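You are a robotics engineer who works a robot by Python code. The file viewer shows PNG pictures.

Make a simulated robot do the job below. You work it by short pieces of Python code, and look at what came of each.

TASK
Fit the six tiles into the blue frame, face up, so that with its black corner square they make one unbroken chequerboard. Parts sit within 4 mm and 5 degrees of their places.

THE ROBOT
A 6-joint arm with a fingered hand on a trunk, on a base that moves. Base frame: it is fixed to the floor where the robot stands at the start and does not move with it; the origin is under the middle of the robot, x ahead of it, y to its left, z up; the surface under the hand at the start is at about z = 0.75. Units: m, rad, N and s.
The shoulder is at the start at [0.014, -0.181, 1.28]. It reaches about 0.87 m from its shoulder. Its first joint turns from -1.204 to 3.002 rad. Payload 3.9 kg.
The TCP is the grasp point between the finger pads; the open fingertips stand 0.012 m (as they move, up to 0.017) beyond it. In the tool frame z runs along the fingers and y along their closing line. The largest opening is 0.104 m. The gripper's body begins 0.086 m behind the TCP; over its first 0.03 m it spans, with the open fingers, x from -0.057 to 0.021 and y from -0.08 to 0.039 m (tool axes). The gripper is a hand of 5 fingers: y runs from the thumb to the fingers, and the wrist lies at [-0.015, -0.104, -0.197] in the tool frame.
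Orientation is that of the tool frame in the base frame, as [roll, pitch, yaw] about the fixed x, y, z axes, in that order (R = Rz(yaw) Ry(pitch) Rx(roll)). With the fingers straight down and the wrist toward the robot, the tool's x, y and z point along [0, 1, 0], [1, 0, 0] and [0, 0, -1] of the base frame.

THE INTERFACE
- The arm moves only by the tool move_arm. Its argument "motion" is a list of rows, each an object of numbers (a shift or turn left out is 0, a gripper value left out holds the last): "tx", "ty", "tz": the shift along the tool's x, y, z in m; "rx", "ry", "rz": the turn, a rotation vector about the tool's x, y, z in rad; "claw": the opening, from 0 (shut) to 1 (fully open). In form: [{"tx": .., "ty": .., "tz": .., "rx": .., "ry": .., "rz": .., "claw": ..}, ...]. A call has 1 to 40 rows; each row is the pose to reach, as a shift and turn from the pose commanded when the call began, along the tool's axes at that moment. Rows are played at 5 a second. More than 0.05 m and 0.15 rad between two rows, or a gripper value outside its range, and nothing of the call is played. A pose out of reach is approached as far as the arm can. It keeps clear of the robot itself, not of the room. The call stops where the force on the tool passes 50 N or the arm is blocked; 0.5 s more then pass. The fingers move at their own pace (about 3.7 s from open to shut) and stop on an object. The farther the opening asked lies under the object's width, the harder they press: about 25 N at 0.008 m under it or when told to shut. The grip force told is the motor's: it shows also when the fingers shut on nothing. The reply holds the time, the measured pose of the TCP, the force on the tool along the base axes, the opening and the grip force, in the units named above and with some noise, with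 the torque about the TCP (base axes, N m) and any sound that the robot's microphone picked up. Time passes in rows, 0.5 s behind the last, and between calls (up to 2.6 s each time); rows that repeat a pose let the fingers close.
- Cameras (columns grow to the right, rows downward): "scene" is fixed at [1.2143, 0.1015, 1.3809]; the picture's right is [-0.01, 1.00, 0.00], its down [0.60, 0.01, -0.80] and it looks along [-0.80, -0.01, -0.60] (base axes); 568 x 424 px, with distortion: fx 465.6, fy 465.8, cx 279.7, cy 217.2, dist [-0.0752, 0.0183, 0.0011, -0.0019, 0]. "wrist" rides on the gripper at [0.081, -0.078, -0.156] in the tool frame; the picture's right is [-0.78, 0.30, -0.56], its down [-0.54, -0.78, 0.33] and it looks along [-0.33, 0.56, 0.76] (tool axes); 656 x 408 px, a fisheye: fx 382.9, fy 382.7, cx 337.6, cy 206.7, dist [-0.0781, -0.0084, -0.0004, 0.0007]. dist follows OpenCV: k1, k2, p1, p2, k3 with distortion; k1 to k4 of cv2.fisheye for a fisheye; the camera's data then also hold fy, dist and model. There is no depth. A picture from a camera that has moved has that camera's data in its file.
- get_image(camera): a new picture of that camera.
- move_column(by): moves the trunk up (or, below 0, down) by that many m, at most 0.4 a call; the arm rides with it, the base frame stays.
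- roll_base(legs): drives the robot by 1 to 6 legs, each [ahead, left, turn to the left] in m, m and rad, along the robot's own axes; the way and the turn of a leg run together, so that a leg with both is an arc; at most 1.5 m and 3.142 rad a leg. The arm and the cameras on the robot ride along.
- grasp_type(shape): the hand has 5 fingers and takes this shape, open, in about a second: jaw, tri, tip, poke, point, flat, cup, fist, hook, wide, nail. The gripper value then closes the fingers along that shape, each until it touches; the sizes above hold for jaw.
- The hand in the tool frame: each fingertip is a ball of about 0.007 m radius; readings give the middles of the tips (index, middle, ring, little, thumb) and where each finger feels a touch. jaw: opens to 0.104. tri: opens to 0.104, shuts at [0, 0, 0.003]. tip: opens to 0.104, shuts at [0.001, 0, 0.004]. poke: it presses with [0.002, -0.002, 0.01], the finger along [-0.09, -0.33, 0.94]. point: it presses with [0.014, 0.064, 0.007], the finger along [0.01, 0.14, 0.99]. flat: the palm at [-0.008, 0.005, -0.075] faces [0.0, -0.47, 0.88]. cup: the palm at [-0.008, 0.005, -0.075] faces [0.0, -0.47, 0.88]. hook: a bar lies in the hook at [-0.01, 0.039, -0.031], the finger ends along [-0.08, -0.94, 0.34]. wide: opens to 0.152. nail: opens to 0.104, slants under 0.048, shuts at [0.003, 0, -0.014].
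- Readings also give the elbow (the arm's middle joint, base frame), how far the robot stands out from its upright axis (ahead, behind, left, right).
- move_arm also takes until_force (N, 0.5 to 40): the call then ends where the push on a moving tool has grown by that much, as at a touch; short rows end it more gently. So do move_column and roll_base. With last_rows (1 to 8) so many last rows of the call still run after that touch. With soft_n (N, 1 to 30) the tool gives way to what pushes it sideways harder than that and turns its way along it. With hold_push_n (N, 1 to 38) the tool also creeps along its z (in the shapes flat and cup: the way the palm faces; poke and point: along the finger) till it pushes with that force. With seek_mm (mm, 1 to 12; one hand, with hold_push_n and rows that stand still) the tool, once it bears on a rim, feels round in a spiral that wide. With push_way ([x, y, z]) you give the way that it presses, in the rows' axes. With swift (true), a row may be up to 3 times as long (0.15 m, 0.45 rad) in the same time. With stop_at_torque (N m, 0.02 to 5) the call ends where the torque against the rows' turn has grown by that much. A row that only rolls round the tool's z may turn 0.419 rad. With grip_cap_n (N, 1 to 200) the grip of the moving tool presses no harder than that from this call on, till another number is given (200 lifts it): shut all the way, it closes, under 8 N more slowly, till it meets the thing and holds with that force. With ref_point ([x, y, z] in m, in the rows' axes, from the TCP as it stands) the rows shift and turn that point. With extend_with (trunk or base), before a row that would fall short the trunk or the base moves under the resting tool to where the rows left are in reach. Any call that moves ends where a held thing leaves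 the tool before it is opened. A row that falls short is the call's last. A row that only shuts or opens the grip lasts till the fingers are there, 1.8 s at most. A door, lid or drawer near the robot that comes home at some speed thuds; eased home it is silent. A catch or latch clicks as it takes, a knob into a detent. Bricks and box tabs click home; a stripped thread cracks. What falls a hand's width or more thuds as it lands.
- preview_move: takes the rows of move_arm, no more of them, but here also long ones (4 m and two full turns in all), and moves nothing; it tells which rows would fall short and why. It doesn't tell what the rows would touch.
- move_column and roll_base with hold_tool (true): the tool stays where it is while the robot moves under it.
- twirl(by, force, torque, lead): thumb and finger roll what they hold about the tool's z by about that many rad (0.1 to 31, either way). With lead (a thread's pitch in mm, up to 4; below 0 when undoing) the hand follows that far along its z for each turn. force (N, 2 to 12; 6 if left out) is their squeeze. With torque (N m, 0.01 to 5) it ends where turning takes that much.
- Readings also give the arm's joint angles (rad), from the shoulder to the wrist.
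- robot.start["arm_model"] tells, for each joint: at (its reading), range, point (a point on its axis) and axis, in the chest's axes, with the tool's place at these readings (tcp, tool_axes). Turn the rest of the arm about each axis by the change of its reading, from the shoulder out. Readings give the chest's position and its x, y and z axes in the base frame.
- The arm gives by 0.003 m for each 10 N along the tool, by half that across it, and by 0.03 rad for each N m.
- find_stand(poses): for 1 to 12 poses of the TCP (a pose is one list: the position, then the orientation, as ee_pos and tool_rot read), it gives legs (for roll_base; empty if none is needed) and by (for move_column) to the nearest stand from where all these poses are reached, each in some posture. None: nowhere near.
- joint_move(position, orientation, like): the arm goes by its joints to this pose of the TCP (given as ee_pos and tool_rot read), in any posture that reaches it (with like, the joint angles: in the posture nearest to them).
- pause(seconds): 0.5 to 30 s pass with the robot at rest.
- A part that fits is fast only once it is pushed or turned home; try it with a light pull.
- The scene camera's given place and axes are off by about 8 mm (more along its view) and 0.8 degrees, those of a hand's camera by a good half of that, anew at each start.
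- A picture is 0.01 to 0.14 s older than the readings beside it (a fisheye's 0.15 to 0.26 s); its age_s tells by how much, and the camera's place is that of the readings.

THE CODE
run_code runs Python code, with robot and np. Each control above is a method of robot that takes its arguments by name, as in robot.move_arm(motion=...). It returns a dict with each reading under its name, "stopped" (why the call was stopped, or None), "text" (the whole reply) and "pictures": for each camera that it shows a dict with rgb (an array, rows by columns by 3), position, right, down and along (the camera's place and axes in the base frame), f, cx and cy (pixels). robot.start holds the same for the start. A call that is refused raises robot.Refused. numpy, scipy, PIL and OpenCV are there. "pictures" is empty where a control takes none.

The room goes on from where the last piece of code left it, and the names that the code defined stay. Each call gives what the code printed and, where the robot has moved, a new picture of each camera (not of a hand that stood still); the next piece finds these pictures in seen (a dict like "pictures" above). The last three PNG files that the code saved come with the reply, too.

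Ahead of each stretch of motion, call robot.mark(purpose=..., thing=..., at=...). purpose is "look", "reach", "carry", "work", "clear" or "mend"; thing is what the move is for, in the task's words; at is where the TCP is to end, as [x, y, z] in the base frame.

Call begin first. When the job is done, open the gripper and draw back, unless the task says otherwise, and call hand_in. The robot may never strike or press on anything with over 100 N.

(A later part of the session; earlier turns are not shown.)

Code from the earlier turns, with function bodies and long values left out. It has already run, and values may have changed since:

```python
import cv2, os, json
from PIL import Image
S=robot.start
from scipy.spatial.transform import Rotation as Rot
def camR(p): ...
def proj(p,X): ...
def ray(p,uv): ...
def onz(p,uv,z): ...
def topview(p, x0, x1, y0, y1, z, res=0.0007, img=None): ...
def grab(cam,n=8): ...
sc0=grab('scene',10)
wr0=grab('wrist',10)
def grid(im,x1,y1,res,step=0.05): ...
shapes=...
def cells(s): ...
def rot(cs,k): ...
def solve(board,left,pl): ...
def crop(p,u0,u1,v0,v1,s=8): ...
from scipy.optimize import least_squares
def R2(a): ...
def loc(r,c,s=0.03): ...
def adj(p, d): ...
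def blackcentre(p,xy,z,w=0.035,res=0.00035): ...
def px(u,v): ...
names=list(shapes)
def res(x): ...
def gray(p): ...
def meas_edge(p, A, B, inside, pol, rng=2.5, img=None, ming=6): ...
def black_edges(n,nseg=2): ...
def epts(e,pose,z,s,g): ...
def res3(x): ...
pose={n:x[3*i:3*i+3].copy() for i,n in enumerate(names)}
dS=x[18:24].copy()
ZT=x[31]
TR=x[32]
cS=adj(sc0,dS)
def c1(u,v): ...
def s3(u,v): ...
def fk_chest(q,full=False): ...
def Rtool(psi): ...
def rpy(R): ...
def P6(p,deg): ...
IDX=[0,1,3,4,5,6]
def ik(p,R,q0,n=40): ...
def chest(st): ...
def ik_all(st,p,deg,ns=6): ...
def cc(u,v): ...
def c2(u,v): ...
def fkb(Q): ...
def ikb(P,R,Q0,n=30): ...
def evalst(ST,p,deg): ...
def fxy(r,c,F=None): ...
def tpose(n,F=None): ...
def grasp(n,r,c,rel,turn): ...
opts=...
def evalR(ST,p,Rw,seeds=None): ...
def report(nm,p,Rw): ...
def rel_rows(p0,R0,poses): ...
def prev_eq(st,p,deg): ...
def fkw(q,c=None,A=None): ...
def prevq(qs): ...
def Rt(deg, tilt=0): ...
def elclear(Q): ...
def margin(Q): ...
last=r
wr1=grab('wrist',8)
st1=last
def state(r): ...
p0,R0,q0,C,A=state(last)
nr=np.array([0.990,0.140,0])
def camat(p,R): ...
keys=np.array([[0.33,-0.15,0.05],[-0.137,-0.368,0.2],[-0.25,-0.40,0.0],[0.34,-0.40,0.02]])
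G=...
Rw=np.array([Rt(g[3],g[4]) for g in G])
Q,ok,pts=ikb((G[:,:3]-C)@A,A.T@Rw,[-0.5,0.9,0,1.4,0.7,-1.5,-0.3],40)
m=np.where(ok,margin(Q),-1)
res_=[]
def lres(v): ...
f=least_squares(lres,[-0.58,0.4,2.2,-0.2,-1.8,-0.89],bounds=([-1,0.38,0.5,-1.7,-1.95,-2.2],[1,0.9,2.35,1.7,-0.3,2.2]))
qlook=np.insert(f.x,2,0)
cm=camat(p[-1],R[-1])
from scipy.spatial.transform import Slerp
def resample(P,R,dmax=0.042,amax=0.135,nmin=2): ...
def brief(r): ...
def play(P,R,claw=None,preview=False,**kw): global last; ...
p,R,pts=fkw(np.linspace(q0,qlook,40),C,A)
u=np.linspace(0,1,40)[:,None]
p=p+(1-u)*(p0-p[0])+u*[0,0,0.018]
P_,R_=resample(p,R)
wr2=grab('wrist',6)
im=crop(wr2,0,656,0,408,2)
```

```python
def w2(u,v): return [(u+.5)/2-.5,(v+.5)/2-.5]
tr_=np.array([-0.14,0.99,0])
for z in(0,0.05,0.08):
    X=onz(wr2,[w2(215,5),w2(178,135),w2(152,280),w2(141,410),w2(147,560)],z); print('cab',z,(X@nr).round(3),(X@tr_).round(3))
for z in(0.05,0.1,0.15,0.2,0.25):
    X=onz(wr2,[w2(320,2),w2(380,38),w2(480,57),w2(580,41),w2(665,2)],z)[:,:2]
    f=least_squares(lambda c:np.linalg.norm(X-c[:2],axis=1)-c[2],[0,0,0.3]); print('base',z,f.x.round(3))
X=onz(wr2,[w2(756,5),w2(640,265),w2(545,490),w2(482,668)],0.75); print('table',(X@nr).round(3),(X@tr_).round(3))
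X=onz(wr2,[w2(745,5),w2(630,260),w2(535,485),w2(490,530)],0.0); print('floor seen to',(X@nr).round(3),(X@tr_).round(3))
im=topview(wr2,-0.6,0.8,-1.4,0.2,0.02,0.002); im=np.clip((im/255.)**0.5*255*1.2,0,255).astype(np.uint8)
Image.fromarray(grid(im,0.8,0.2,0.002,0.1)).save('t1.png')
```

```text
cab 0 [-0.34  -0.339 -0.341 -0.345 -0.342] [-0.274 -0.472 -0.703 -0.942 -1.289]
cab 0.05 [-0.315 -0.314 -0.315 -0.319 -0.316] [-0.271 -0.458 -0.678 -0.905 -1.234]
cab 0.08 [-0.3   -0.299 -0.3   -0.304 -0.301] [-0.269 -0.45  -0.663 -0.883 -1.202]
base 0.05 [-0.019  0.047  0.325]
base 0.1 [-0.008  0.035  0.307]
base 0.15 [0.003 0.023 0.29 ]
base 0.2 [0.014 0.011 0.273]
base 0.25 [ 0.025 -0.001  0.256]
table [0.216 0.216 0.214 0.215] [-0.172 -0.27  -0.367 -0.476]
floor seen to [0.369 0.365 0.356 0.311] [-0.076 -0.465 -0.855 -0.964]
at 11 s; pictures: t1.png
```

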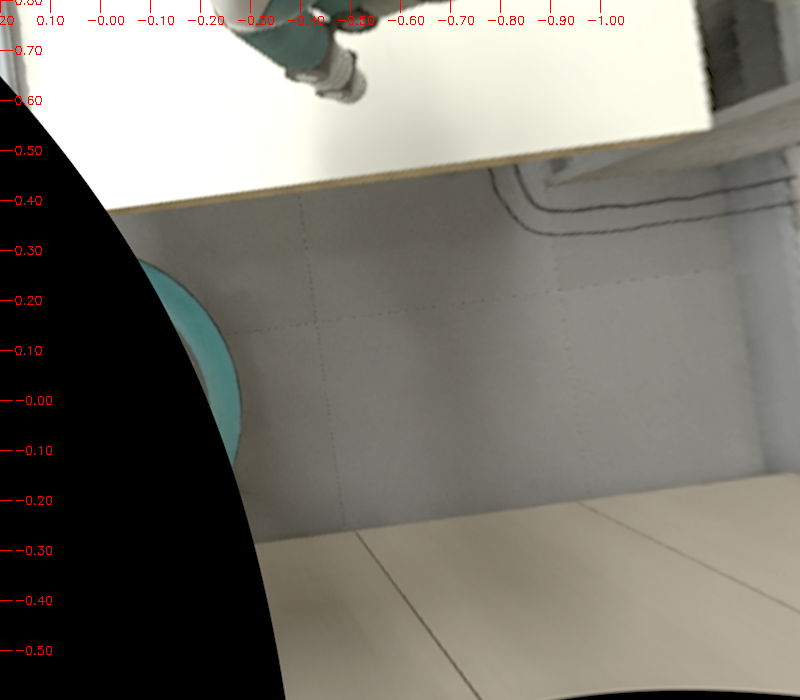

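```python
h1=0.439; b1=np.array([0.0165,0.018])
for z in(1.03,1.04,1.05,1.06):
    X=(onz(cS,[c2(620,285),c2(800,258),c2(1000,232),c2(1090,212),c2(1114,185),c2(1070,140),c2(870,35)],z)[:,:2]-b1)@R2(h1)
    X0=onz(cS,[c2(400,255),c2(850,247),c2(995,110),c2(240,115)],z)[:,:2]
    print(z,X.round(3).tolist(),X0.round(3).tolist())
def stand(xr,t,h,tz): p=nr*xr+tr_*t; return (p[0],p[1],h,tz)
ts=np.arange(0,0.76,0.04)
def table(h,xr,tz,items):
    print('--- h',h,'xr',xr,'trunk',tz,'\n'+' '*18+''.join('%3d'%round(t*100) for t in ts))
    ST=[stand(xr,t,h,tz) for t in ts]
    for o,tl in items:
        g,pk,a,pl,b=grasp(*o)
        for nm,p,d in(('pk',pk,a),('pl',pl,b)):
            m,Q,el=evalR(ST,np.r_[p,0.766],Rt(d,tl)); m2,_,_=evalR(ST,np.r_[p,0.80],Rt(d,tl)); m=np.minimum(m,m2)
            print('%3s t%3d %2s %5.0f '%(o[0],tl,nm,d)+''.join('  .' if v<0 else '%3d'%(v*100) for v in m))
table(20,0.026,0.06,[(opts[1],0),(opts[1],10),(opts[3],0),(opts[4],0),(opts[5],0),(opts[7],0),(opts[7],10),(('U',3,4,-90,-214),0),(opts[8],0)])
table(20,0.026,-0.1,[(opts[5],0),(opts[8],0)])
table(20,0.026,-0.2,[(opts[0],0),(opts[0],10),(opts[0],18)])
```

```text
1.03 [[0.096, -0.056], [0.093, 0.021], [0.093, 0.109], [0.082, 0.157], [0.052, 0.185], [-0.017, 0.201], [-0.223, 0.198]] [[0.092, -0.082], [0.077, 0.096], [-0.132, 0.161], [-0.112, -0.184]]
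1.04 [[0.125, -0.067], [0.122, 0.008], [0.122, 0.094], [0.112, 0.14], [0.082, 0.167], [0.016, 0.183], [-0.185, 0.18]] [[0.124, -0.077], [0.109, 0.096], [-0.094, 0.159], [-0.074, -0.176]]
1.05 [[0.155, -0.078], [0.151, -0.005], [0.151, 0.078], [0.141, 0.123], [0.113, 0.15], [0.048, 0.164], [-0.146, 0.162]] [[0.157, -0.071], [0.142, 0.096], [-0.055, 0.157], [-0.036, -0.168]]
1.06 [[0.184, -0.089], [0.181, -0.018], [0.181, 0.063], [0.171, 0.106], [0.143, 0.132], [0.081, 0.146], [-0.107, 0.144]] [[0.189, -0.066], [0.174, 0.096], [-0.016, 0.156], [0.002, -0.159]]
--- h 20 xr 0.026 trunk 0.06 
                    0  4  8 12 16 20 24 28 32 36 40 44 48 52 56 60 64 68 72
  P t  0 pk   -83   .  .  .  4  8  1  1  7 18 32 48 52 51 44 32 11  .  .  .
  P t  0 pl    11   .  .  .  .  .  .  0  .  .  .  .  .  2 22 42 62 72 75 67
  P t 10 pk   -83   .  .  0  .  .  .  .  .  1 20 39 58 66 62 53 39 18  .  .
  P t 10 pl    11   .  .  .  .  .  .  .  .  .  .  .  0 20 40 60 72 76 69 57
 L5 t  0 pk  -123   .  .  2  7 13 20 29 38 36  .  .  .  .  .  .  .  .  .  .
 L5 t  0 pl   101   .  .  .  .  .  . 11 12  9 13 23 38 44 44 44 44 44 32  .
 L5 t  0 pk    57  57 52 49 50 55 65 47  .  .  .  .  .  .  .  .  .  .  .  .
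 L5 t  0 pl   -79   .  .  .  .  .  .  .  .  .  .  3  .  .  .  .  . 16 35 50
 L4 t  0 pk   -16  29 32 32 29 22  6  .  .  .  .  .  .  .  .  .  .  .  .  .
 L4 t  0 pl    11   .  .  .  .  .  .  .  .  .  .  .  . 26 57 74 78 83 80 79
  U t  0 pk   -45   .  .  .  .  .  .  .  .  .  .  .  .  . 19 55 57 51 45 39
  U t  0 pl   101   .  .  . 12 18 20 23 31 44 45 45 44 44 39  .  .  .  .  .
  U t 10 pk   -45   .  .  .  .  .  .  .  .  .  .  .  .  . 34 51 46 39 33 28
  U t 10 pl   101   .  .  .  .  .  . 18 28 33 33 27 11  .  .  .  .  .  .  .
  U t  0 pk   135   .  .  .  .  .  .  .  .  .  6 10 16 22 27 30 31 30 28 24
  U t  0 pl   -79   .  .  .  .  .  .  .  4  2  .  .  .  6 21 39 52 56 54 45
  V t  0 pk     2   .  .  . 15 44 69 80 89 93 92 89 76 57  .  .  .  .  .  .
  V t  0 pl   101   .  .  .  .  2  7  .  .  .  8 25 43 43 44 45 45 44 33  .
--- h 20 xr 0.026 trunk -0.1 
                    0  4  8 12 16 20 24 28 32 36 40 44 48 52 56 60 64 68 72
 L4 t  0 pk   -16  42 51 61 67 71 75 81 75 62 43  .  .  .  .  .  .  .  .  .
 L4 t  0 pl    11   .  .  .  .  .  .  .  .  .  .  .  . 27 27 28  .  .  .  .
  V t  0 pk     2   .  .  . 28 37 37 40 45  .  .  .  .  .  . 21 49  .  .  .
  V t  0 pl   101   .  .  .  .  .  .  .  .  .  5  6 10 16 22 28 32 35 35 32
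--- h 20 xr 0.026 trunk -0.2 
                    0  4  8 12 16 20 24 28 32 36 40 44 48 52 56 60 64 68 72
  F t  0 pk   -65   .  .  .  .  .  .  .  .  .  .  .  .  .  .  .  .  .  .  .
  F t  0 pl   101   .  .  .  5 11  9  4  0  .  .  .  .  0  1  1  0  .  .  .
  F t 10 pk   -65   .  .  7 18 24 27 27 24 16  .  .  .  .  .  .  .  .  .  .
  F t 10 pl   101   .  .  5 10 14  7  0  .  .  .  .  .  .  .  .  .  .  .  .
  F t 18 pk   -65  11 25 32 38 46 50 50 48 43 34 19  .  .  .  .  .  .  .  .
  F t 18 pl   101   .  .  .  . 17  7  0  .  .  .  .  .  .  .  .  .  .  .  .
at 11 s; pictures: none, as the robot has not moved
```

```python
def mm(ST,o,w,tl,zs=(0.766,0.82)):
    g,pk,a,pl,b=grasp(*o); return np.min([evalR(ST,np.r_[(pk,pl)[w],z],Rt((a,b)[w],tl))[0] for z in zs],0)
def show(ts,tzs,m,title):
    print(title); print('      '+''.join('%4d'%round(t*100) for t in ts))
    for tz,row in zip(tzs,m.reshape(len(tzs),-1)): print('%6.2f'%tz+''.join('   .' if v<0 else '%4d'%(v*100) for v in row))
ts=np.arange(0.1,0.3,0.02); tzs=[-0.1,-0.13,-0.16,-0.19]; ST=[stand(0.026,t,20,tz) for tz in tzs for t in ts]
for tl in(10,14,18): show(ts,tzs,np.minimum(mm(ST,opts[0],0,tl),mm(ST,opts[0],1,tl,(0.77,0.80))),'F tilt %d'%tl)
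ts=np.arange(0.48,0.66,0.02); tzs=[0.06,0.03,0,-0.03]; ST=[stand(0.026,t,20,tz) for tz in tzs for t in ts]
show(ts,tzs,mm(ST,opts[5],1,0),'L4 place')
for tl in(0,8): show(ts,tzs,np.minimum(mm(ST,opts[1],0,tl),mm(ST,opts[1],1,tl)),'P tilt %d'%tl)
show(ts,tzs,np.minimum(mm(ST,opts[7],0,0),mm(ST,opts[7],1,0)),'U')
```

```text
F tilt 10
        10  12  14  16  18  20  22  24  26  28
 -0.10   .   .   .   .   .   .   .   .   .   .
 -0.13   .   .   .   .   .   .   .   .   .   .
 -0.16   .   3   8  11  14  14  11   8   6   3
 -0.19   8  10  13  16  12   8   5   2   0   .
F tilt 14
        10  12  14  16  18  20  22  24  26  28
 -0.10   .   .   .   .   .   0   0   .   .   .
 -0.13   .   .   .  13  17  18  18  15  12   9
 -0.16   .   .  15  18  19  15  11   8   5   3
 -0.19   .  12  15  17  13   8   5   2   .   .
F tilt 18
        10  12  14  16  18  20  22  24  26  28
 -0.10   .   .   .   .   .   .   .   1  14  11
 -0.13   .   .   .   .   .   8  20  16  12   9
 -0.16   .   .   .   .  18  16  12   8   5   2
 -0.19   .   .   .  19  14   9   5   2   .   .
L4 place
        48  50  52  54  56  58  60  62  64  66
  0.06  26  42  57  66  67  69  71  73  76  78
  0.03  30  47  56  57  58  60  62  64  67  70
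  0.00  34  47  47  48  49  51  53  55  59  62
 -0.03  39  39  39  40  41  43  45  48  52  37
P tilt 0
        48  50  52  54  56  58  60  62  64  66
  0.06   2  12  22  32  32  23  11   .   .   .
  0.03   2  12  22  33  44  45  37  28  14   .
  0.00   2  12  23  35  44  47  52  47  38  26
 -0.03   2  13  25  32  35  39  43  47  52  46
P tilt 8
        48  50  52  54  56  58  60  62  64  66
  0.06  16  26  36  46  49  43  36  26  11   .
  0.03  16  26  37  48  60  61  55  48  39  27
  0.00  16  28  40  48  51  55  59  64  57  48
 -0.03  18  30  36  40  43  47  51  55  60  63
U
        48  50  52  54  56  58  60  62  64  66
  0.06   .   1  19  27   .   .   .   .   .   .
  0.03   .   1  22  36  35  33   .   .   .   .
  0.00   .   1  25  31  31  31  30  29   .   .
 -0.03   .   2  23  22  21  22  22   .   .   .
at 11 s; pictures: none, as the robot has not moved
```

```python
def leg_to(st):
    x,y,h=last['robot x, y, heading']; al=np.radians(st[2])-h
    v=R2(-h-al/2)@(np.array(st[:2])-[x,y])/np.sinc(al/2/np.pi); return [float(v[0]),float(v[1]),float(al)]
def jpath(qs,n=30):
    p0,R0,q0,C,A=state(last); qs=[q0]+list(qs)
    Q=np.concatenate([np.linspace(a,b,n) for a,b in zip(qs[:-1],qs[1:])]); p,R,pts=fkw(Q,C,A); u=np.linspace(1,0,len(Q))[:,None]
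    e=Rot.from_matrix(R0@R[0].T).as_rotvec()
    return p+u*(p0-p[0]),Rot.from_rotvec(u*e).as_matrix()@R,Q,pts
stA=stand(0.026,0.185,20,-0.15)
g,pk,a,pl,b=grasp(*opts[0])
m,Q,el=evalR([stA],np.r_[pk,0.825],Rt(a,14)); print(m,Q.round(2),el.round(2))
p,R,Qp,pts=jpath([Q[0]]); print(p[::4].round(3),margin(Qp).min())
print([( (p[i]+np.array(last['fingertips'])@R[i].T)[:,2].min().round(3)) for i in range(0,30,3)])
P_,R_=resample(p,R); play(P_,R_,preview=True); print(leg_to(stA))
```

```text
[0.41731125] [[ 0.96  0.1   0.    0.77 -0.55 -1.4   1.5 ]] [[0.35 0.09 0.96]]
[[ 0.268 -0.274  0.848]
 [ 0.334 -0.259  0.821]
 [ 0.405 -0.236  0.805]
 [ 0.481 -0.206  0.802]
 [ 0.559 -0.172  0.816]
 [ 0.635 -0.135  0.846]
 [ 0.705 -0.096  0.893]
 [ 0.766 -0.057  0.957]] 0.09726999999999997
[np.float64(0.8), np.float64(0.781), np.float64(0.771), np.float64(0.769), np.float64(0.776), np.float64(0.792), np.float64(0.816), np.float64(0.849), np.float64(0.889), np.float64(0.938)]
22 rows: every row is in reach
[0.049434423385049595, 0.16230605369722453, -0.0899341496011341]
at 11 s; pictures: scene, wrist
```

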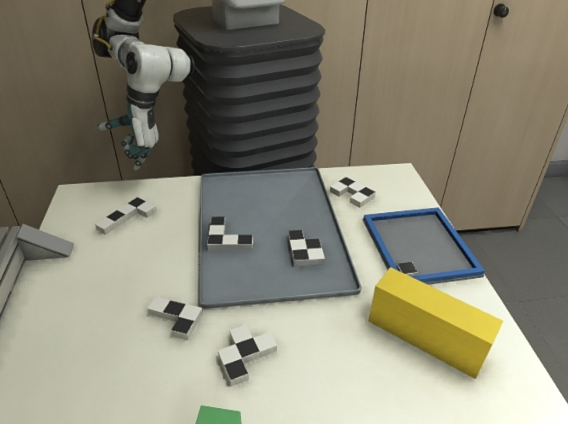

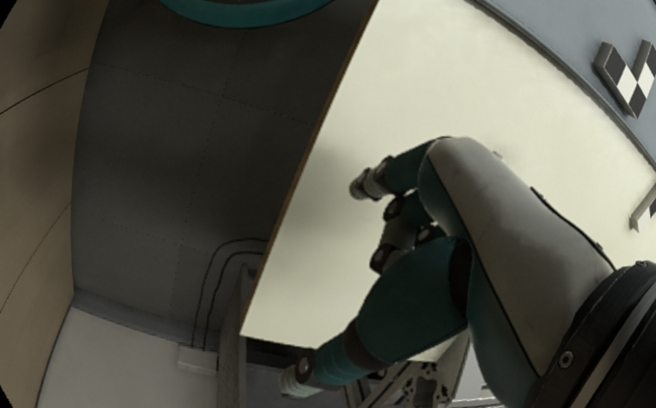

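```python
def check(P,R,q=None,CA=None,verbose=True):
    p0,R0,q0,C,A=state(last); q=q0 if q is None else q; Qs=[];oks=[]
    if CA is not None: C,A=CA
    for p_,R_ in zip(P,R):
        Q,ok,_=ikb(((p_-C)@A)[None],(A.T@R_)[None],q,12); q=Q[0]; Qs.append(q); oks.append(ok[0])
    Qs=np.array(Qs); m=np.where(oks,margin(Qs),-1); el=fkw(Qs,C,A)[2][:,3]
    if verbose: print('margins',(m*100).astype(int).tolist(),'max dq',np.abs(np.diff(Qs,axis=0)).max().round(2) if len(Qs)>1 else 0,'elbow z min',el[:,2].min().round(3),'end q',Qs[-1].round(2))
    return m,Qs
u=np.linspace(0,1,len(p)); p[:,2]=p[0,2]+(p[-1,2]-p[0,2])*u**1.6
P_,R_=resample(p,R); m,Qs=check(P_,R_); r=play(P_,R_,preview=True)
if m.min()>0.05 and 'every row' in r['text']:
    robot.mark(purpose='reach',thing='F-shaped tile',at=[float(pk[0]),float(pk[1]),0.825])
    play(P_,R_)
    if not last['stopped']:
        last=robot.roll_base(legs=[leg_to(stA)]); brief(last)
```

```text
margins [11, 11, 10, 9, 8, 7, 6, 6, 7, 8, 10, 12, 15, 19, 23, 28, 33, 39, 45, 52, 46, 41] max dq 0.15 elbow z min 0.97 end q [ 0.96  0.1   0.    0.77 -0.55 -1.4   1.5 ]
22 rows: every row is in reach
t 16.5 pos [0.7815, -0.0475, 0.9768] rot [3.14, -0.245, 0.525] F [0.1, 0.5, -0.1] gap 0.1038 grip 0.0 q [0.958, 0.098, 0.0, 0.796, -0.555, -1.419, 1.494] base [0.0165, 0.018, 0.439] trunk [-0.383, 0.075] tips [0.0006, 0.058, 0.0019] [-0.0003, -0.0602, 0.0018] stopped None
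   joints allow a turn about the tool's z of: [0.349, -2.443]
   stops so far: 1
t 18.5 pos [0.7529, 0.0594, 0.9772] rot [3.138, -0.243, 0.438] F [-0.5, 0.0, -0.1] gap 0.1038 grip 0.0 q [0.96, 0.096, 0.0, 0.794, -0.557, -1.419, 1.494] base [-0.0078, 0.1909, 0.359] trunk [-0.383, 0.075] tips [0.0006, 0.058, 0.0019] [-0.0003, -0.0602, 0.0018] stopped None
   stops so far: 1
at 19 s; pictures: scene, wrist
```

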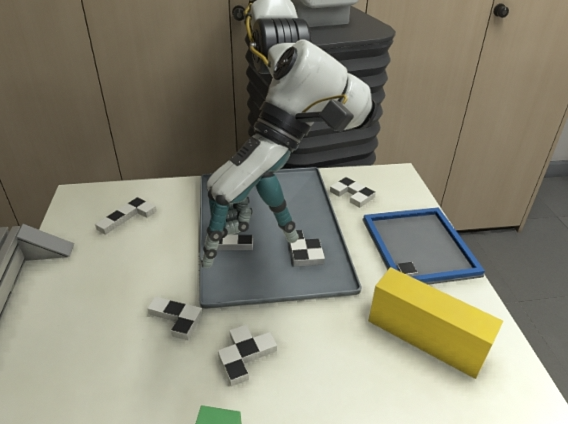

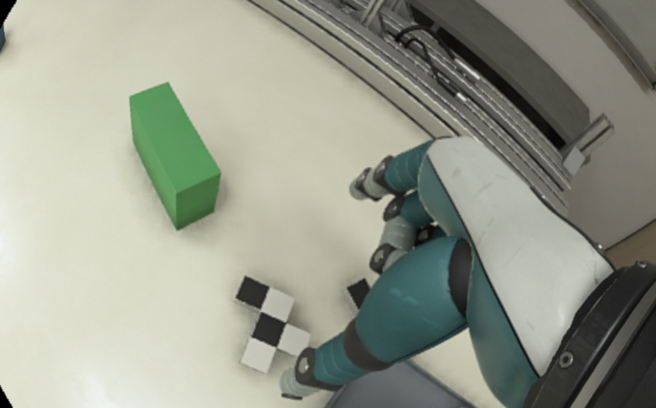

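```python
def shot(n=6):
    w=grab('wrist',n); w['st']=last; return w
wr0['st']=S; wr1['st']=st1
wr3=shot()
robot.mark(purpose='reach',thing='F-shaped tile',at=[float(pk[0]),float(pk[1]),0.825])
last=robot.move_column(by=-0.15); brief(last)
wr4=shot(); sc4=grab('scene',6)
print(last['chest position'],last['chest axes'])
for w in(wr0,wr1,wr3,wr4):
    p_,R_=state(w['st'])[:2]; print((R_.T@(w['position']-p_)).round(4),(camR(w)@R_).round(4).ravel())
Image.fromarray(crop(wr4,0,656,0,408,2)).save('c1.png')
```

```text
t 21.0 pos [0.7529, 0.0586, 0.8275] rot [3.14, -0.243, 0.438] F [-0.9, 0.2, -0.7] gap 0.1038 grip 0.0 q [0.962, 0.106, 0.0, 1.044, -0.534, -1.538, 1.428] base [-0.0078, 0.1908, 0.359] trunk [-0.233, 0.225] tips [0.0006, 0.058, 0.0019] [-0.0003, -0.0602, 0.0018] stopped None
   stops so far: 1
[0.0037, 0.1936, 1.129] [[0.9295, 0.3435, -0.1343], [-0.3463, 0.9381, 0.0023], [0.1268, 0.0444, 0.9909]]
[ 0.0806 -0.0756 -0.1551] [-0.7771  0.294  -0.5565 -0.5339 -0.7761  0.3356 -0.3332  0.5579  0.76  ]
[ 0.0803 -0.077  -0.1558] [-0.7766  0.2963 -0.556  -0.5348 -0.7765  0.3332 -0.333   0.5561  0.7615]
[ 0.0821 -0.0756 -0.155 ] [-0.7765  0.2957 -0.5564 -0.5348 -0.7763  0.3338 -0.3332  0.5567  0.7609]
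[ 0.0817 -0.0771 -0.1547] [-0.776   0.2969 -0.5564 -0.5355 -0.7763  0.3326 -0.3332  0.5561  0.7614]
at 21 s; pictures: scene, wrist, c1.png
```

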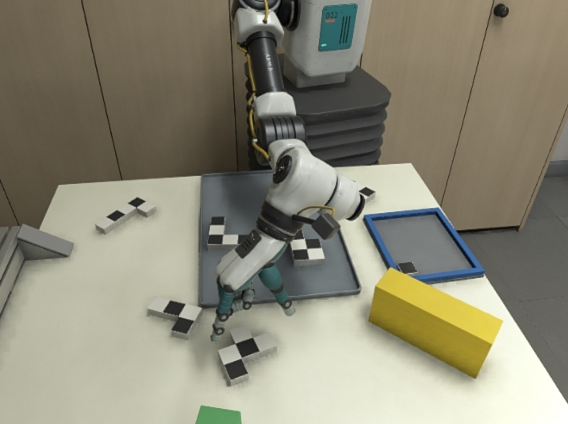

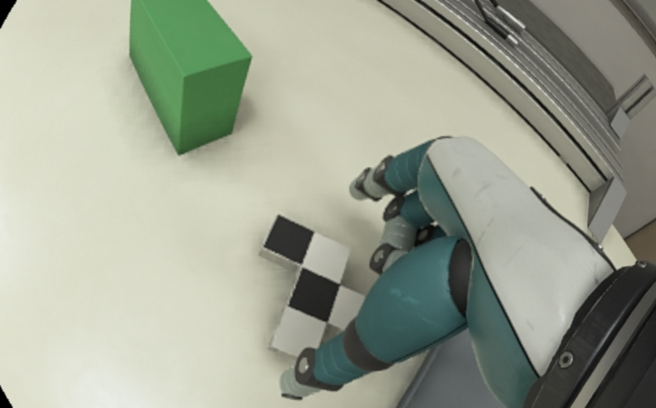

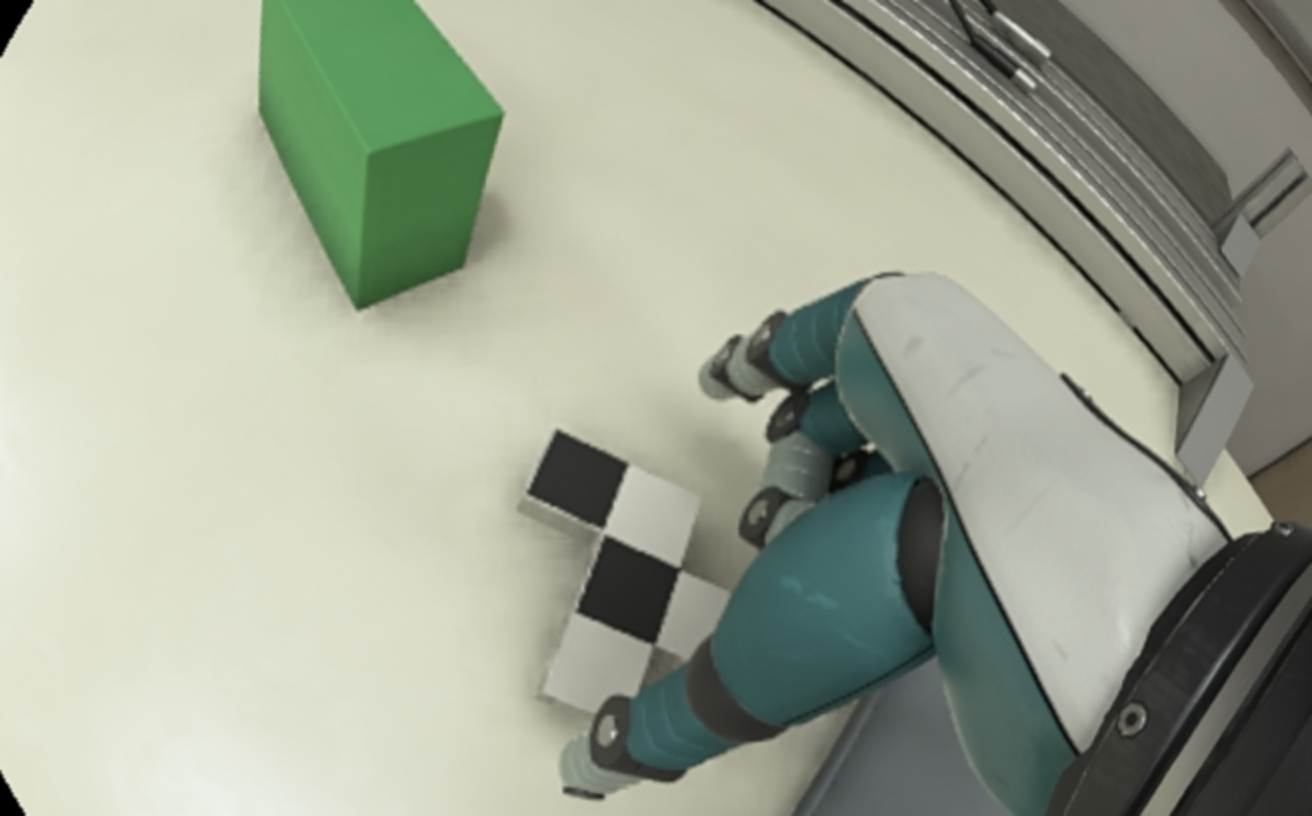

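```python
CAMp=np.mean([state(w['st'])[1].T@(w['position']-state(w['st'])[0]) for w in(wr0,wr1,wr3,wr4)],0)
CAMR=Rot.from_matrix([camR(w)@state(w['st'])[1] for w in(wr0,wr1,wr3,wr4)]).mean().as_matrix()
def toolof(w):
    R=camR(w).T@CAMR; return w['position']-R@CAMp,R
def wcam(w,d,dv=None):
    p,R=toolof(w); gray(w); e=np.r_[R@d[:3],R@d[3:6]]
    return adj(w,e if dv is None else e+dv)
views=[('s',sc0,names),('w',wr0,['F','L4','V','L5']),('w',wr1,['F','L4','V','P']),('w',wr3,['F']),('w',wr4,['F'])]
gray(sc0)
xb=np.r_[np.concatenate([pose[n] for n in names]),dS,np.zeros(6),0.03,ZT,TR,0.0013,-0.13,-0.2,np.zeros(24)]
def cams(x): return [adj(sc0,x[18:24])]+[wcam(v[1],x[24:30],x[36+6*i:42+6*i]) for i,v in enumerate(views[1:])]
for it,rng in enumerate((7,4,2.5,2)):
    cs=cams(xb); M=[]
    for k,v in enumerate(views):
        for n in v[2]:
            i=names.index(n)
            for e in black_edges(n):
                m=meas_edge(cs[k],*epts(e,xb[3*i:3*i+3],xb[31]+(xb[32] if n in'PV' else 0),xb[30],xb[33]),1,rng=rng if k else 2,ming=15)
                if m: M.append((k,n,e,m))
    def resb(x):
        cs=cams(x); X=np.array([epts(e,x[3*names.index(n):3*names.index(n)+3],x[31]+(x[32] if n in'PV' else 0),x[30],x[33])[:2].mean(0) for k,n,e,m in M])
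        K=np.array([m[0] for m in M]); U=np.array([m[3][0] for m in M]); Nn=np.array([m[3][1] for m in M]); out=np.zeros(len(M))
        for k in range(len(cs)): s=K==k; out[s]=(((proj(cs[k],X[s])-U[s])*Nn[s]).sum(1)+x[34+(k>0)])/0.15
        return np.r_[out,x[18:21]/0.007,x[21:24]/0.012,x[24:27]/0.003,x[27:30]/0.006,(x[30]-0.03)/0.0005,(x[36:].reshape(-1,6)/[.0006,.0006,.0006,.001,.001,.001]).ravel()]
    f=least_squares(resb,xb,x_scale=0.01,loss='soft_l1',max_nfev=12); xb=f.x
sd=np.sqrt(np.diag(np.linalg.inv(f.jac.T@f.jac)))
for i,n in enumerate(names): print(n,xb[3*i:3*i+2].round(4),np.degrees(xb[3*i+2]).round(1))
print('scene',xb[18:24].round(4),'\nwrist',xb[24:30].round(4),sd[24:30].round(4),'\n',xb[30:36].round(5),sd[30:36].round(5),'\n',xb[36:].reshape(-1,6).round(4),len(M),np.std(f.fun[:len(M)])*0.15)
cw=wcam(wr4,xb[24:30]); p_,R_=toolof(wr4); im=crop(wr4,240,440,150,408,4)
for t in(last['fingertips'][0],last['fingertips'][4]):
    X=p_+R_@t; uv=proj(cw,X); rad=383*0.007/np.linalg.norm(X-cw['position'])
    cv2.circle(im,(int((uv[0]-240+.5)*4),int((uv[1]-150+.5)*4)),int(rad*4),(255,0,0),1)
Image.fromarray(im).save('c1.png')
```

```text
F [0.7669 0.089 ] 25.3
L4 [ 0.7113 -0.0604] -15.6
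P [0.5356 0.1664] 7.1
V [0.496  0.0274] 1.9
L5 [ 0.4619 -0.2477] -33.0
U [0.3393 0.2745] -44.6
scene [-0.0142  0.0002 -0.0073  0.0077 -0.0156  0.0035] 
wrist [ 0.0007 -0.0025  0.0001 -0.0009 -0.0076  0.005 ] [0.0011 0.0012 0.0029 0.0016 0.0017 0.0029] 
 [ 0.02997  0.76365  0.00386  0.00121 -0.13801 -0.25774] [9.000e-05 3.400e-03 2.900e-04 4.000e-05 1.941e-02 2.000e-02] 
 [[-0.0001 -0.0003 -0.0002  0.      0.0004  0.0014]
 [ 0.      0.0001  0.0002  0.0002 -0.0005 -0.0014]
 [-0.0006 -0.0002 -0.0011 -0.      0.0007 -0.0001]
 [ 0.0013  0.0004  0.0009  0.0001 -0.0004  0.    ]] 288 0.12508592663828266
at 21 s; pictures: c1.png
```

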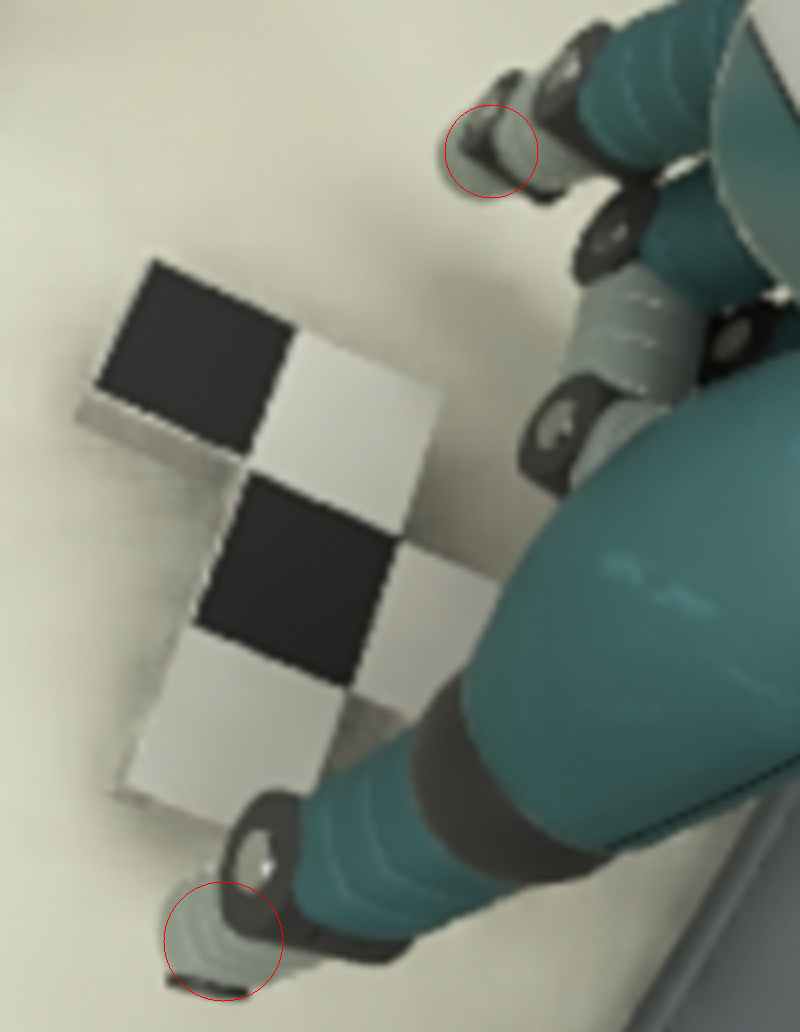

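```python
pose={n:xb[3*i:3*i+3].copy() for i,n in enumerate(names)}; dS=xb[18:24].copy(); dW=xb[24:30].copy(); ZT=xb[31]; TR=xb[32]; GB=xb[33]; BIAS=xb[34:36].copy()
cs=cams(xb); cS=cs[0]
def outline(cam,n,ps,z):
    cs_=cells(shapes[n]); occ={(r,c) for r,c,_ in cs_}; o=[]
    for r,c,ch in cs_:
        for dr,dc in((1,0),(-1,0),(0,1),(0,-1)):
            if (r+dr,c+dc) in occ or ch=='B': continue
            A_,B_,C_=epts((r,c,dr,dc,True,-.3,.3),ps,z,0.03,0.001); M0=(A_+B_)/2; nn=(M0-C_)/np.linalg.norm(M0-C_)
            m=meas_edge(cam,A_,B_,C_,-1,rng=2,ming=8)
            if m: o.append(round(float(1-(m[0]-proj(cam,M0))@m[1]/((proj(cam,M0+nn*.001)-proj(cam,M0))@m[1])),2))
    print(n,'inset mm',o)
outline(cs[4],'F',pose['F'],ZT); outline(cs[2],'P',pose['P'],ZT+TR); outline(cs[2],'V',pose['V'],ZT+TR); outline(cs[0],'P',pose['P'],ZT+TR)
# frame model: y=[cx,cy,th,zfloor,wall height,clearance,wall width]
def fpts(e,y):
    side,kind,t0,t1=e; d=np.array([(1,0),(0,1),(-1,0),(0,-1)][side]); half=np.array([0.09,0.075])
    k=abs(half@d)+y[5]+(y[6] if kind=='out' else 0); tt=np.array([-d[1],d[0]]); L=abs(half@tt)
    Pp=np.array([d*k+tt*L*t0,d*k+tt*L*t1,d*(k-0.01)+tt*L*(t0+t1)/2])
    return np.c_[Pp@R2(y[2]).T+y[:2],[y[3]+(0 if kind=='foot' else y[4])]*3]
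def draw_frame(cam,y,u0,u1,v0,v1,s,im=None):
    im=crop(cam,u0,u1,v0,v1,s) if im is None else im
    def pl_(X,col): cv2.polylines(im,[np.round(((proj(cam,X)-[u0,v0]+.5)*s-.5)*16).astype(np.int32)],False,col,1,cv2.LINE_AA,4)
    for side in range(4):
        for kind,col in(('in',(255,0,0)),('out',(255,0,0)),('foot',(0,255,0))):
            A_,B_,_=fpts((side,kind,-1,1),y); pl_(np.linspace(A_,B_,12),col)
    for e in black_edges('#',1): pl_(epts(e,np.r_[fxy(0,4,y),y[2]],y[3]+0.016,0.03,GB)[:2],(255,255,0))
    return im
yF=np.array([0.4895,0.383,np.radians(11.2),ZT-0.016+0.003,0.008,0.001,0.012])
Image.fromarray(draw_frame(cS,yF,350,495,195,295,8)).save('c1.png'); Image.fromarray(draw_frame(cs[2],yF,0,120,30,210,6)).save('c2.png')
```

```text
F inset mm [0.57, 0.3, 0.57, 0.82, 1.24, 0.81, 0.01]
P inset mm [0.36, 0.35, 0.14]
V inset mm [0.35, 0.25, 0.41, -0.13]
P inset mm [-0.63, 0.19, 0.02]
at 21 s; pictures: c1.png, c2.png
```

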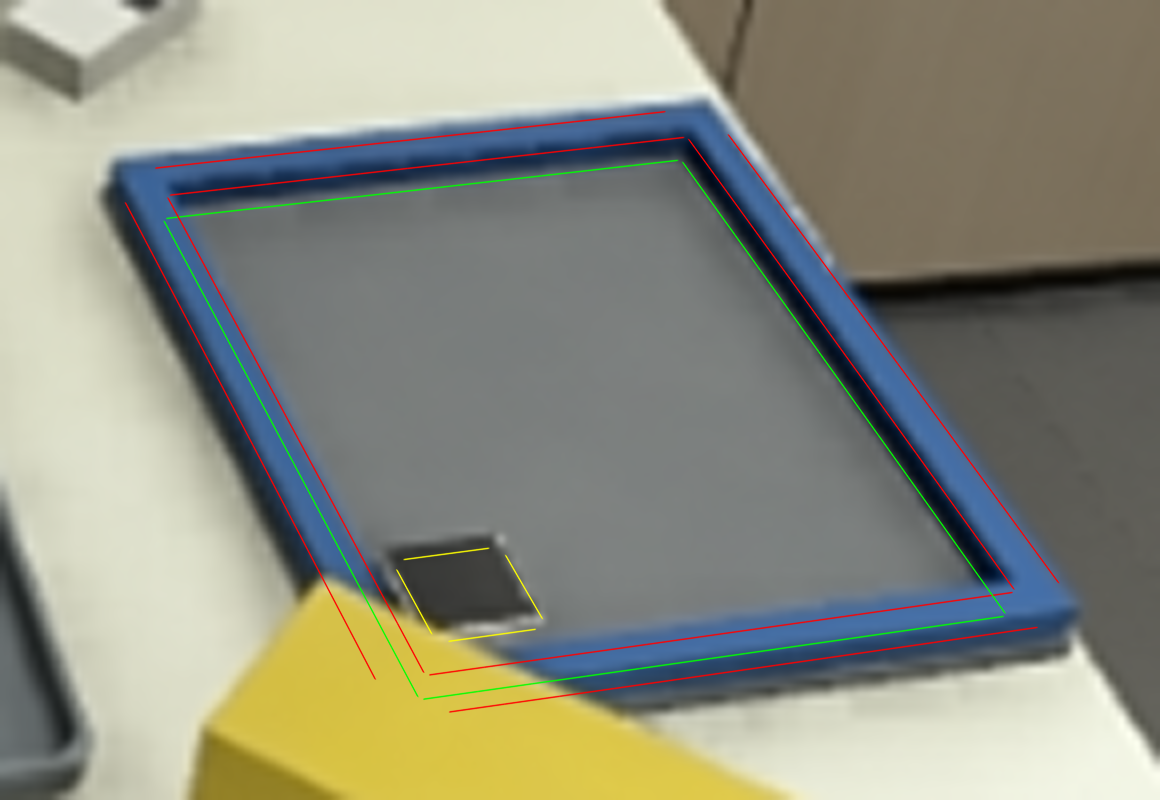

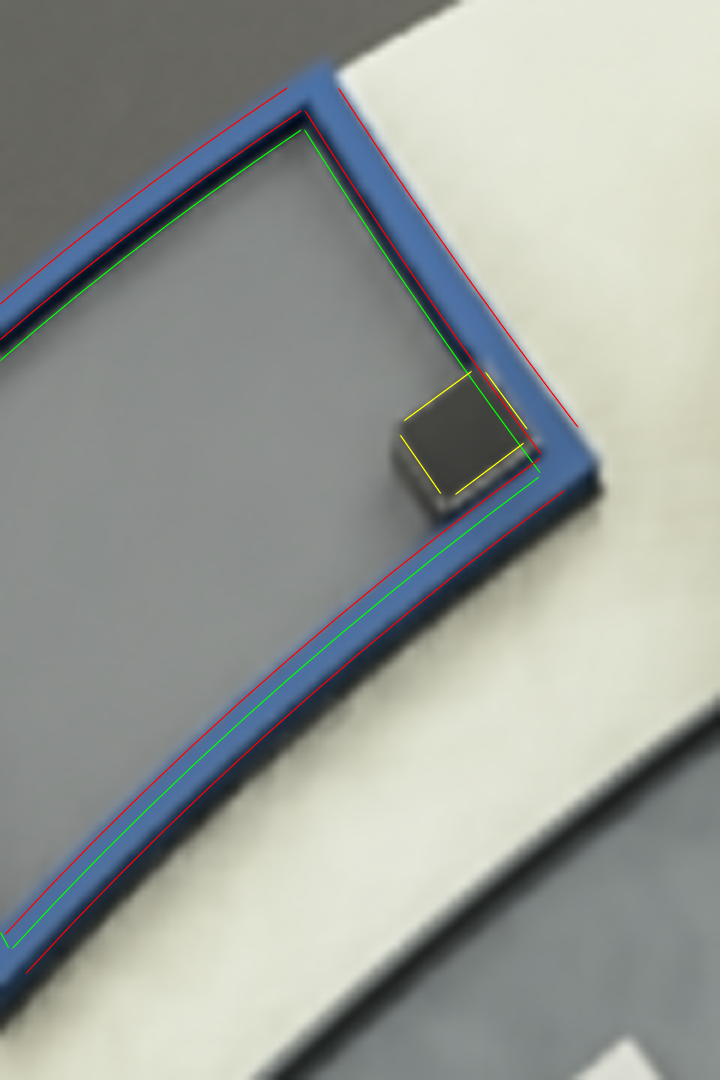

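```python
def frame_meas(cam,y,rng=2.5,nseg=6,vis=None):
    out=[]; rgb=np.asarray(cam['rgb'],float); Y=rgb@[.299,.587,.114]; ts=np.linspace(-0.94,0.94,nseg+1)
    for side in range(4):
        for t0,t1 in zip(ts[:-1],ts[1:]):
            for kind in('in','out','foot'):
                e=(side,kind,t0,t1); A_,B_,C_=fpts(e,y); M0=(A_+B_)/2; nn=(M0-C_)/np.linalg.norm(M0-C_); v=cam['position']-M0
                sl=v@nn/v[2]; wpx=abs(sl)*0.008*np.linalg.norm(proj(cam,M0+nn*.001)-proj(cam,M0))*1000
                if vis is not None and not(vis(cam,A_) and vis(cam,B_)): continue
                if kind=='in': img,pol=((rgb[...,0],-1) if sl>0 else (Y,1)); ok=sl>0 or wpx>2.5
                elif kind=='foot': img,pol=Y,-1; ok=sl<0 and wpx>2.5
                else: img,pol=((Y,-1) if sl>0 else (rgb[...,0],1)); ok=sl<0 or wpx>2.0
                if not ok: continue
                m=meas_edge(cam,A_,B_,C_,pol,rng=rng,img=img,ming=8)
                if m: out.append(('f',e,m,pol))
    for e in black_edges('#'):
        A_,B_,C_=epts(e,np.r_[fxy(0,4,y),y[2]],y[3]+0.016,0.03,GB)
        if vis is not None and not(vis(cam,A_) and vis(cam,B_)): continue
        m=meas_edge(cam,A_,B_,C_,1,rng=rng,ming=12)
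        if m: out.append(('b',e,m,1))
    return out
def frame_res(cam,y,Ms,bias):
    if not Ms: return np.zeros(0)
    X=np.array([(fpts(e,y) if k=='f' else epts(e,np.r_[fxy(0,4,y),y[2]],y[3]+0.016,0.03,GB))[:2].mean(0) for k,e,m,pol in Ms])
    return (((proj(cam,X)-[m[2][0] for m in Ms])*[m[2][1] for m in Ms]).sum(1)+bias*np.array([m[3] for m in Ms]))/0.25
yF[:2]+=[-0.003,-0.001]
for it in range(4):
    Ms=[frame_meas(c_,yF,2.5) for c_ in(cS,cs[2])]
    f=least_squares(lambda y:np.r_[frame_res(cS,y,Ms[0],-0.1),frame_res(cs[2],y,Ms[1],-0.15)],yF,x_scale=0.01,loss='cauchy'); yF=f.x
print(yF.round(4),np.degrees(yF[2]),np.sqrt(np.diag(np.linalg.inv(f.jac.T@f.jac))).round(4),[len(m) for m in Ms],np.median(np.abs(f.fun))*.25)
Image.fromarray(draw_frame(cS,yF,350,495,195,295,8)).save('c1.png'); Image.fromarray(draw_frame(cs[2],yF,0,120,30,210,6)).save('c2.png')
```

```text
[0.4894 0.3814 0.1857 0.7533 0.0099 0.0008 0.0113] 10.637648291739653 [0.0001 0.0002 0.0019 0.0003 0.0003 0.0001 0.0002] [51, 31] 0.09456027698646198
at 21 s; pictures: c1.png, c2.png
```

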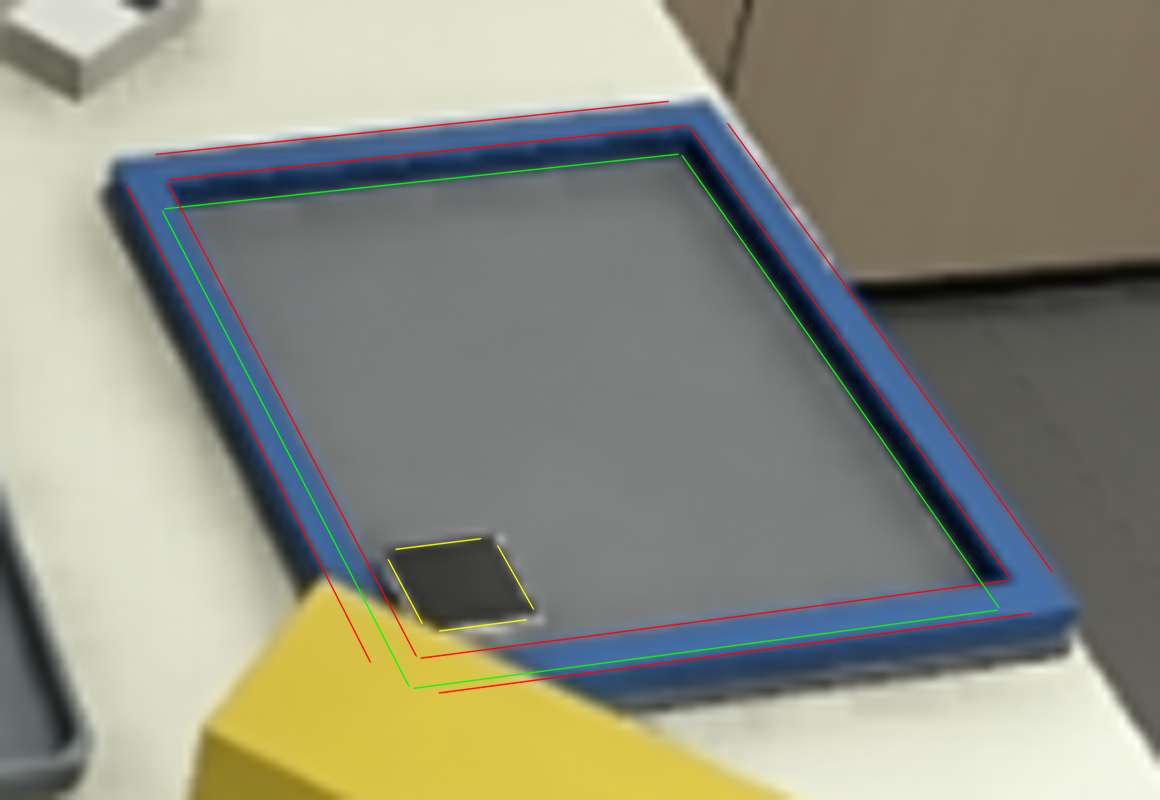

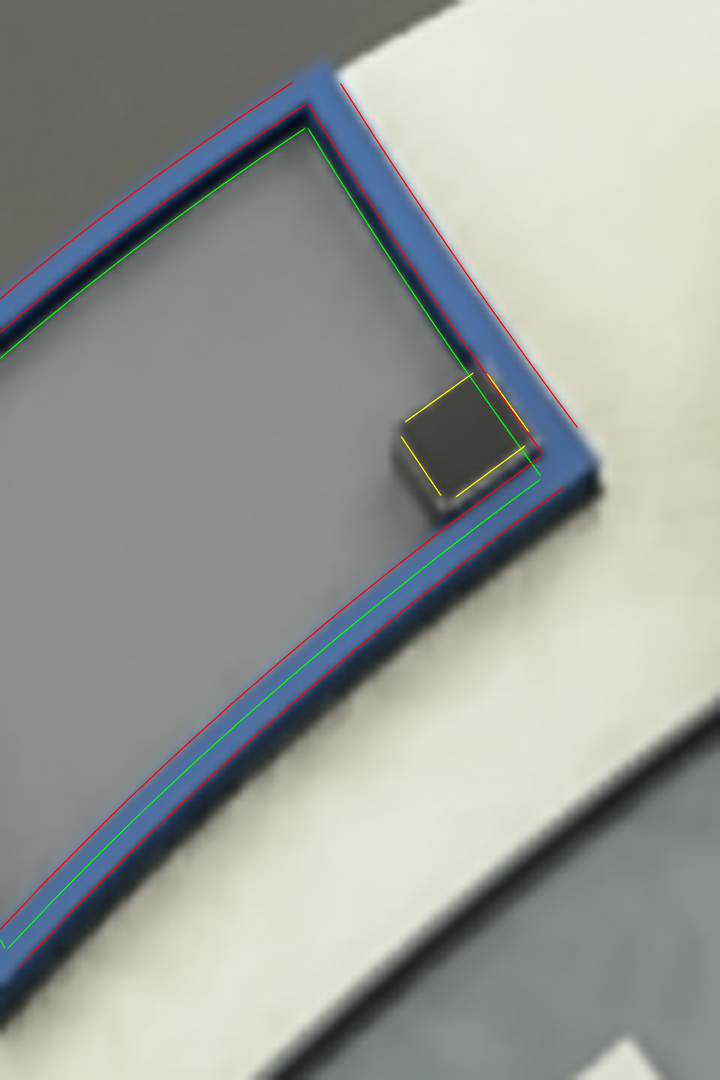

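```python
FR=yF[:3].copy()
for i in range(3): print(robot.get_image(camera='wrist')['pictures']['wrist']['position'])
def T4(p,R): T=np.eye(4); T[:3,:3]=R; T[:3,3]=p; return T
def Tz(ps,z): return T4([ps[0],ps[1],z],Rot.from_euler('z',ps[2]).as_matrix())
def tf(T,X): return np.asarray(X)@T[:3,:3].T+T[:3,3]
def com(n): return np.r_[np.mean([loc(r,c) for r,c,_ in cells(shapes[n])],0),0]
def pert(T,d,c): 
    cw=tf(T,c); Rr=Rot.from_rotvec(d[3:6]).as_matrix(); return T4(cw+d[:3]-Rr@cw,Rr)@T
def fit_tile(n,T0,cams_,prior=(.01,.01,.01,.002,.002,.2),rngs=(7,4,2,2),vis=None,verbose=True):
    E=black_edges(n,3); L=np.array([epts(e,np.zeros(3),0,0.03,GB) for e in E]); d=np.zeros(6); c=com(n)
    for rng in rngs:
        T=pert(T0,d,c); Ms=[]
        for cam in cams_:
            fe=cam['model']=='fisheye'; mm_=[(i,meas_edge(cam,*tf(T,l),1,rng=rng if fe else 2,ming=15)) for i,l in enumerate(L) if vis is None or (vis(cam,tf(T,l[0])) and vis(cam,tf(T,l[1])))]; mm_=[m for m in mm_ if m[1]]
            if mm_: Ms.append((cam,L[[m[0] for m in mm_],:2].mean(1),np.array([m[1][0] for m in mm_]),np.array([m[1][1] for m in mm_]),BIAS[int(fe)]))
        f=least_squares(lambda d:np.concatenate([(((proj(cam,tf(pert(T0,d,c),X))-U)*N).sum(1)+b)/0.2 for cam,X,U,N,b in Ms]+[np.repeat(d/prior/3,9)]),d,x_scale=0.01,loss='cauchy' if rng<3 else 'soft_l1'); d=f.x
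    T=pert(T0,d,c); sd=np.sqrt(np.diag(np.linalg.inv(f.jac.T@f.jac+1e-6*np.eye(6))))
    if verbose: print(n,'shift mm',(d[:3]*1000).round(1),'rot deg',np.degrees(d[3:]).round(2),'sd',(sd[:3]*1000).round(2),np.degrees(sd[3:]).round(2),'n',[len(m[1]) for m in Ms],'med',(np.median(np.abs(f.fun[:-54]))*.2).round(2))
    return T
def tile_lines(n,g=0.0007):
    cs_=cells(shapes[n]); occ={(r,c) for r,c,_ in cs_}
    return [epts((r,c,dr,dc,True,-.48,.48),np.zeros(3),0,0.03,g)[:2] for r,c,ch in cs_ for dr,dc in((1,0),(-1,0),(0,1),(0,-1)) if (r+dr,c+dc) not in occ]
def draw_tile(im,cam,n,T,box,s,col=(255,0,0)):
    for l in tile_lines(n): cv2.polylines(im,[np.round(((proj(cam,tf(T,l))-[box[0],box[2]]+.5)*s-.5)*16).astype(np.int32)],False,col,1,cv2.LINE_AA,4)
    return im
def draw_tips(im,cam,Tt,box,s):
    for t in(last['fingertips'][0],last['fingertips'][4]):
        X=tf(Tt,t); uv=proj(cam,X); rad=cam['f']*0.007/np.linalg.norm(X-cam['position'])
        cv2.circle(im,(int((uv[0]-box[0]+.5)*s),int((uv[1]-box[2]+.5)*s)),int(rad*s),(255,0,255),1)
    return im
Tt=T4(*toolof(wr4)); TF=fit_tile('F',Tz(pose['F'],ZT),[wcam(wr4,dW)])
box=(195,315,280,395); c_=adj(sc4,dS); Image.fromarray(draw_tile(draw_tips(crop(c_,*box,8),c_,Tt,box,8),c_,'F',TF,box,8)).save('c1.png')
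print(Tt[:3,3],last['ee_pos'])
```

```text
[0.7582 0.1465 0.9972]
[0.7582 0.1465 0.9972]
[0.7582 0.1465 0.9972]
F shift mm [-1.4 -0.6 -1.4] rot deg [-0.01 -0.01  0.02] sd [0.05 0.19 0.41] [0.11 0.11 0.13] n [24] med 0.05
[0.75305093 0.05964889 0.82715944] [0.7529, 0.0586, 0.8275]
at 21 s; pictures: c1.png
```

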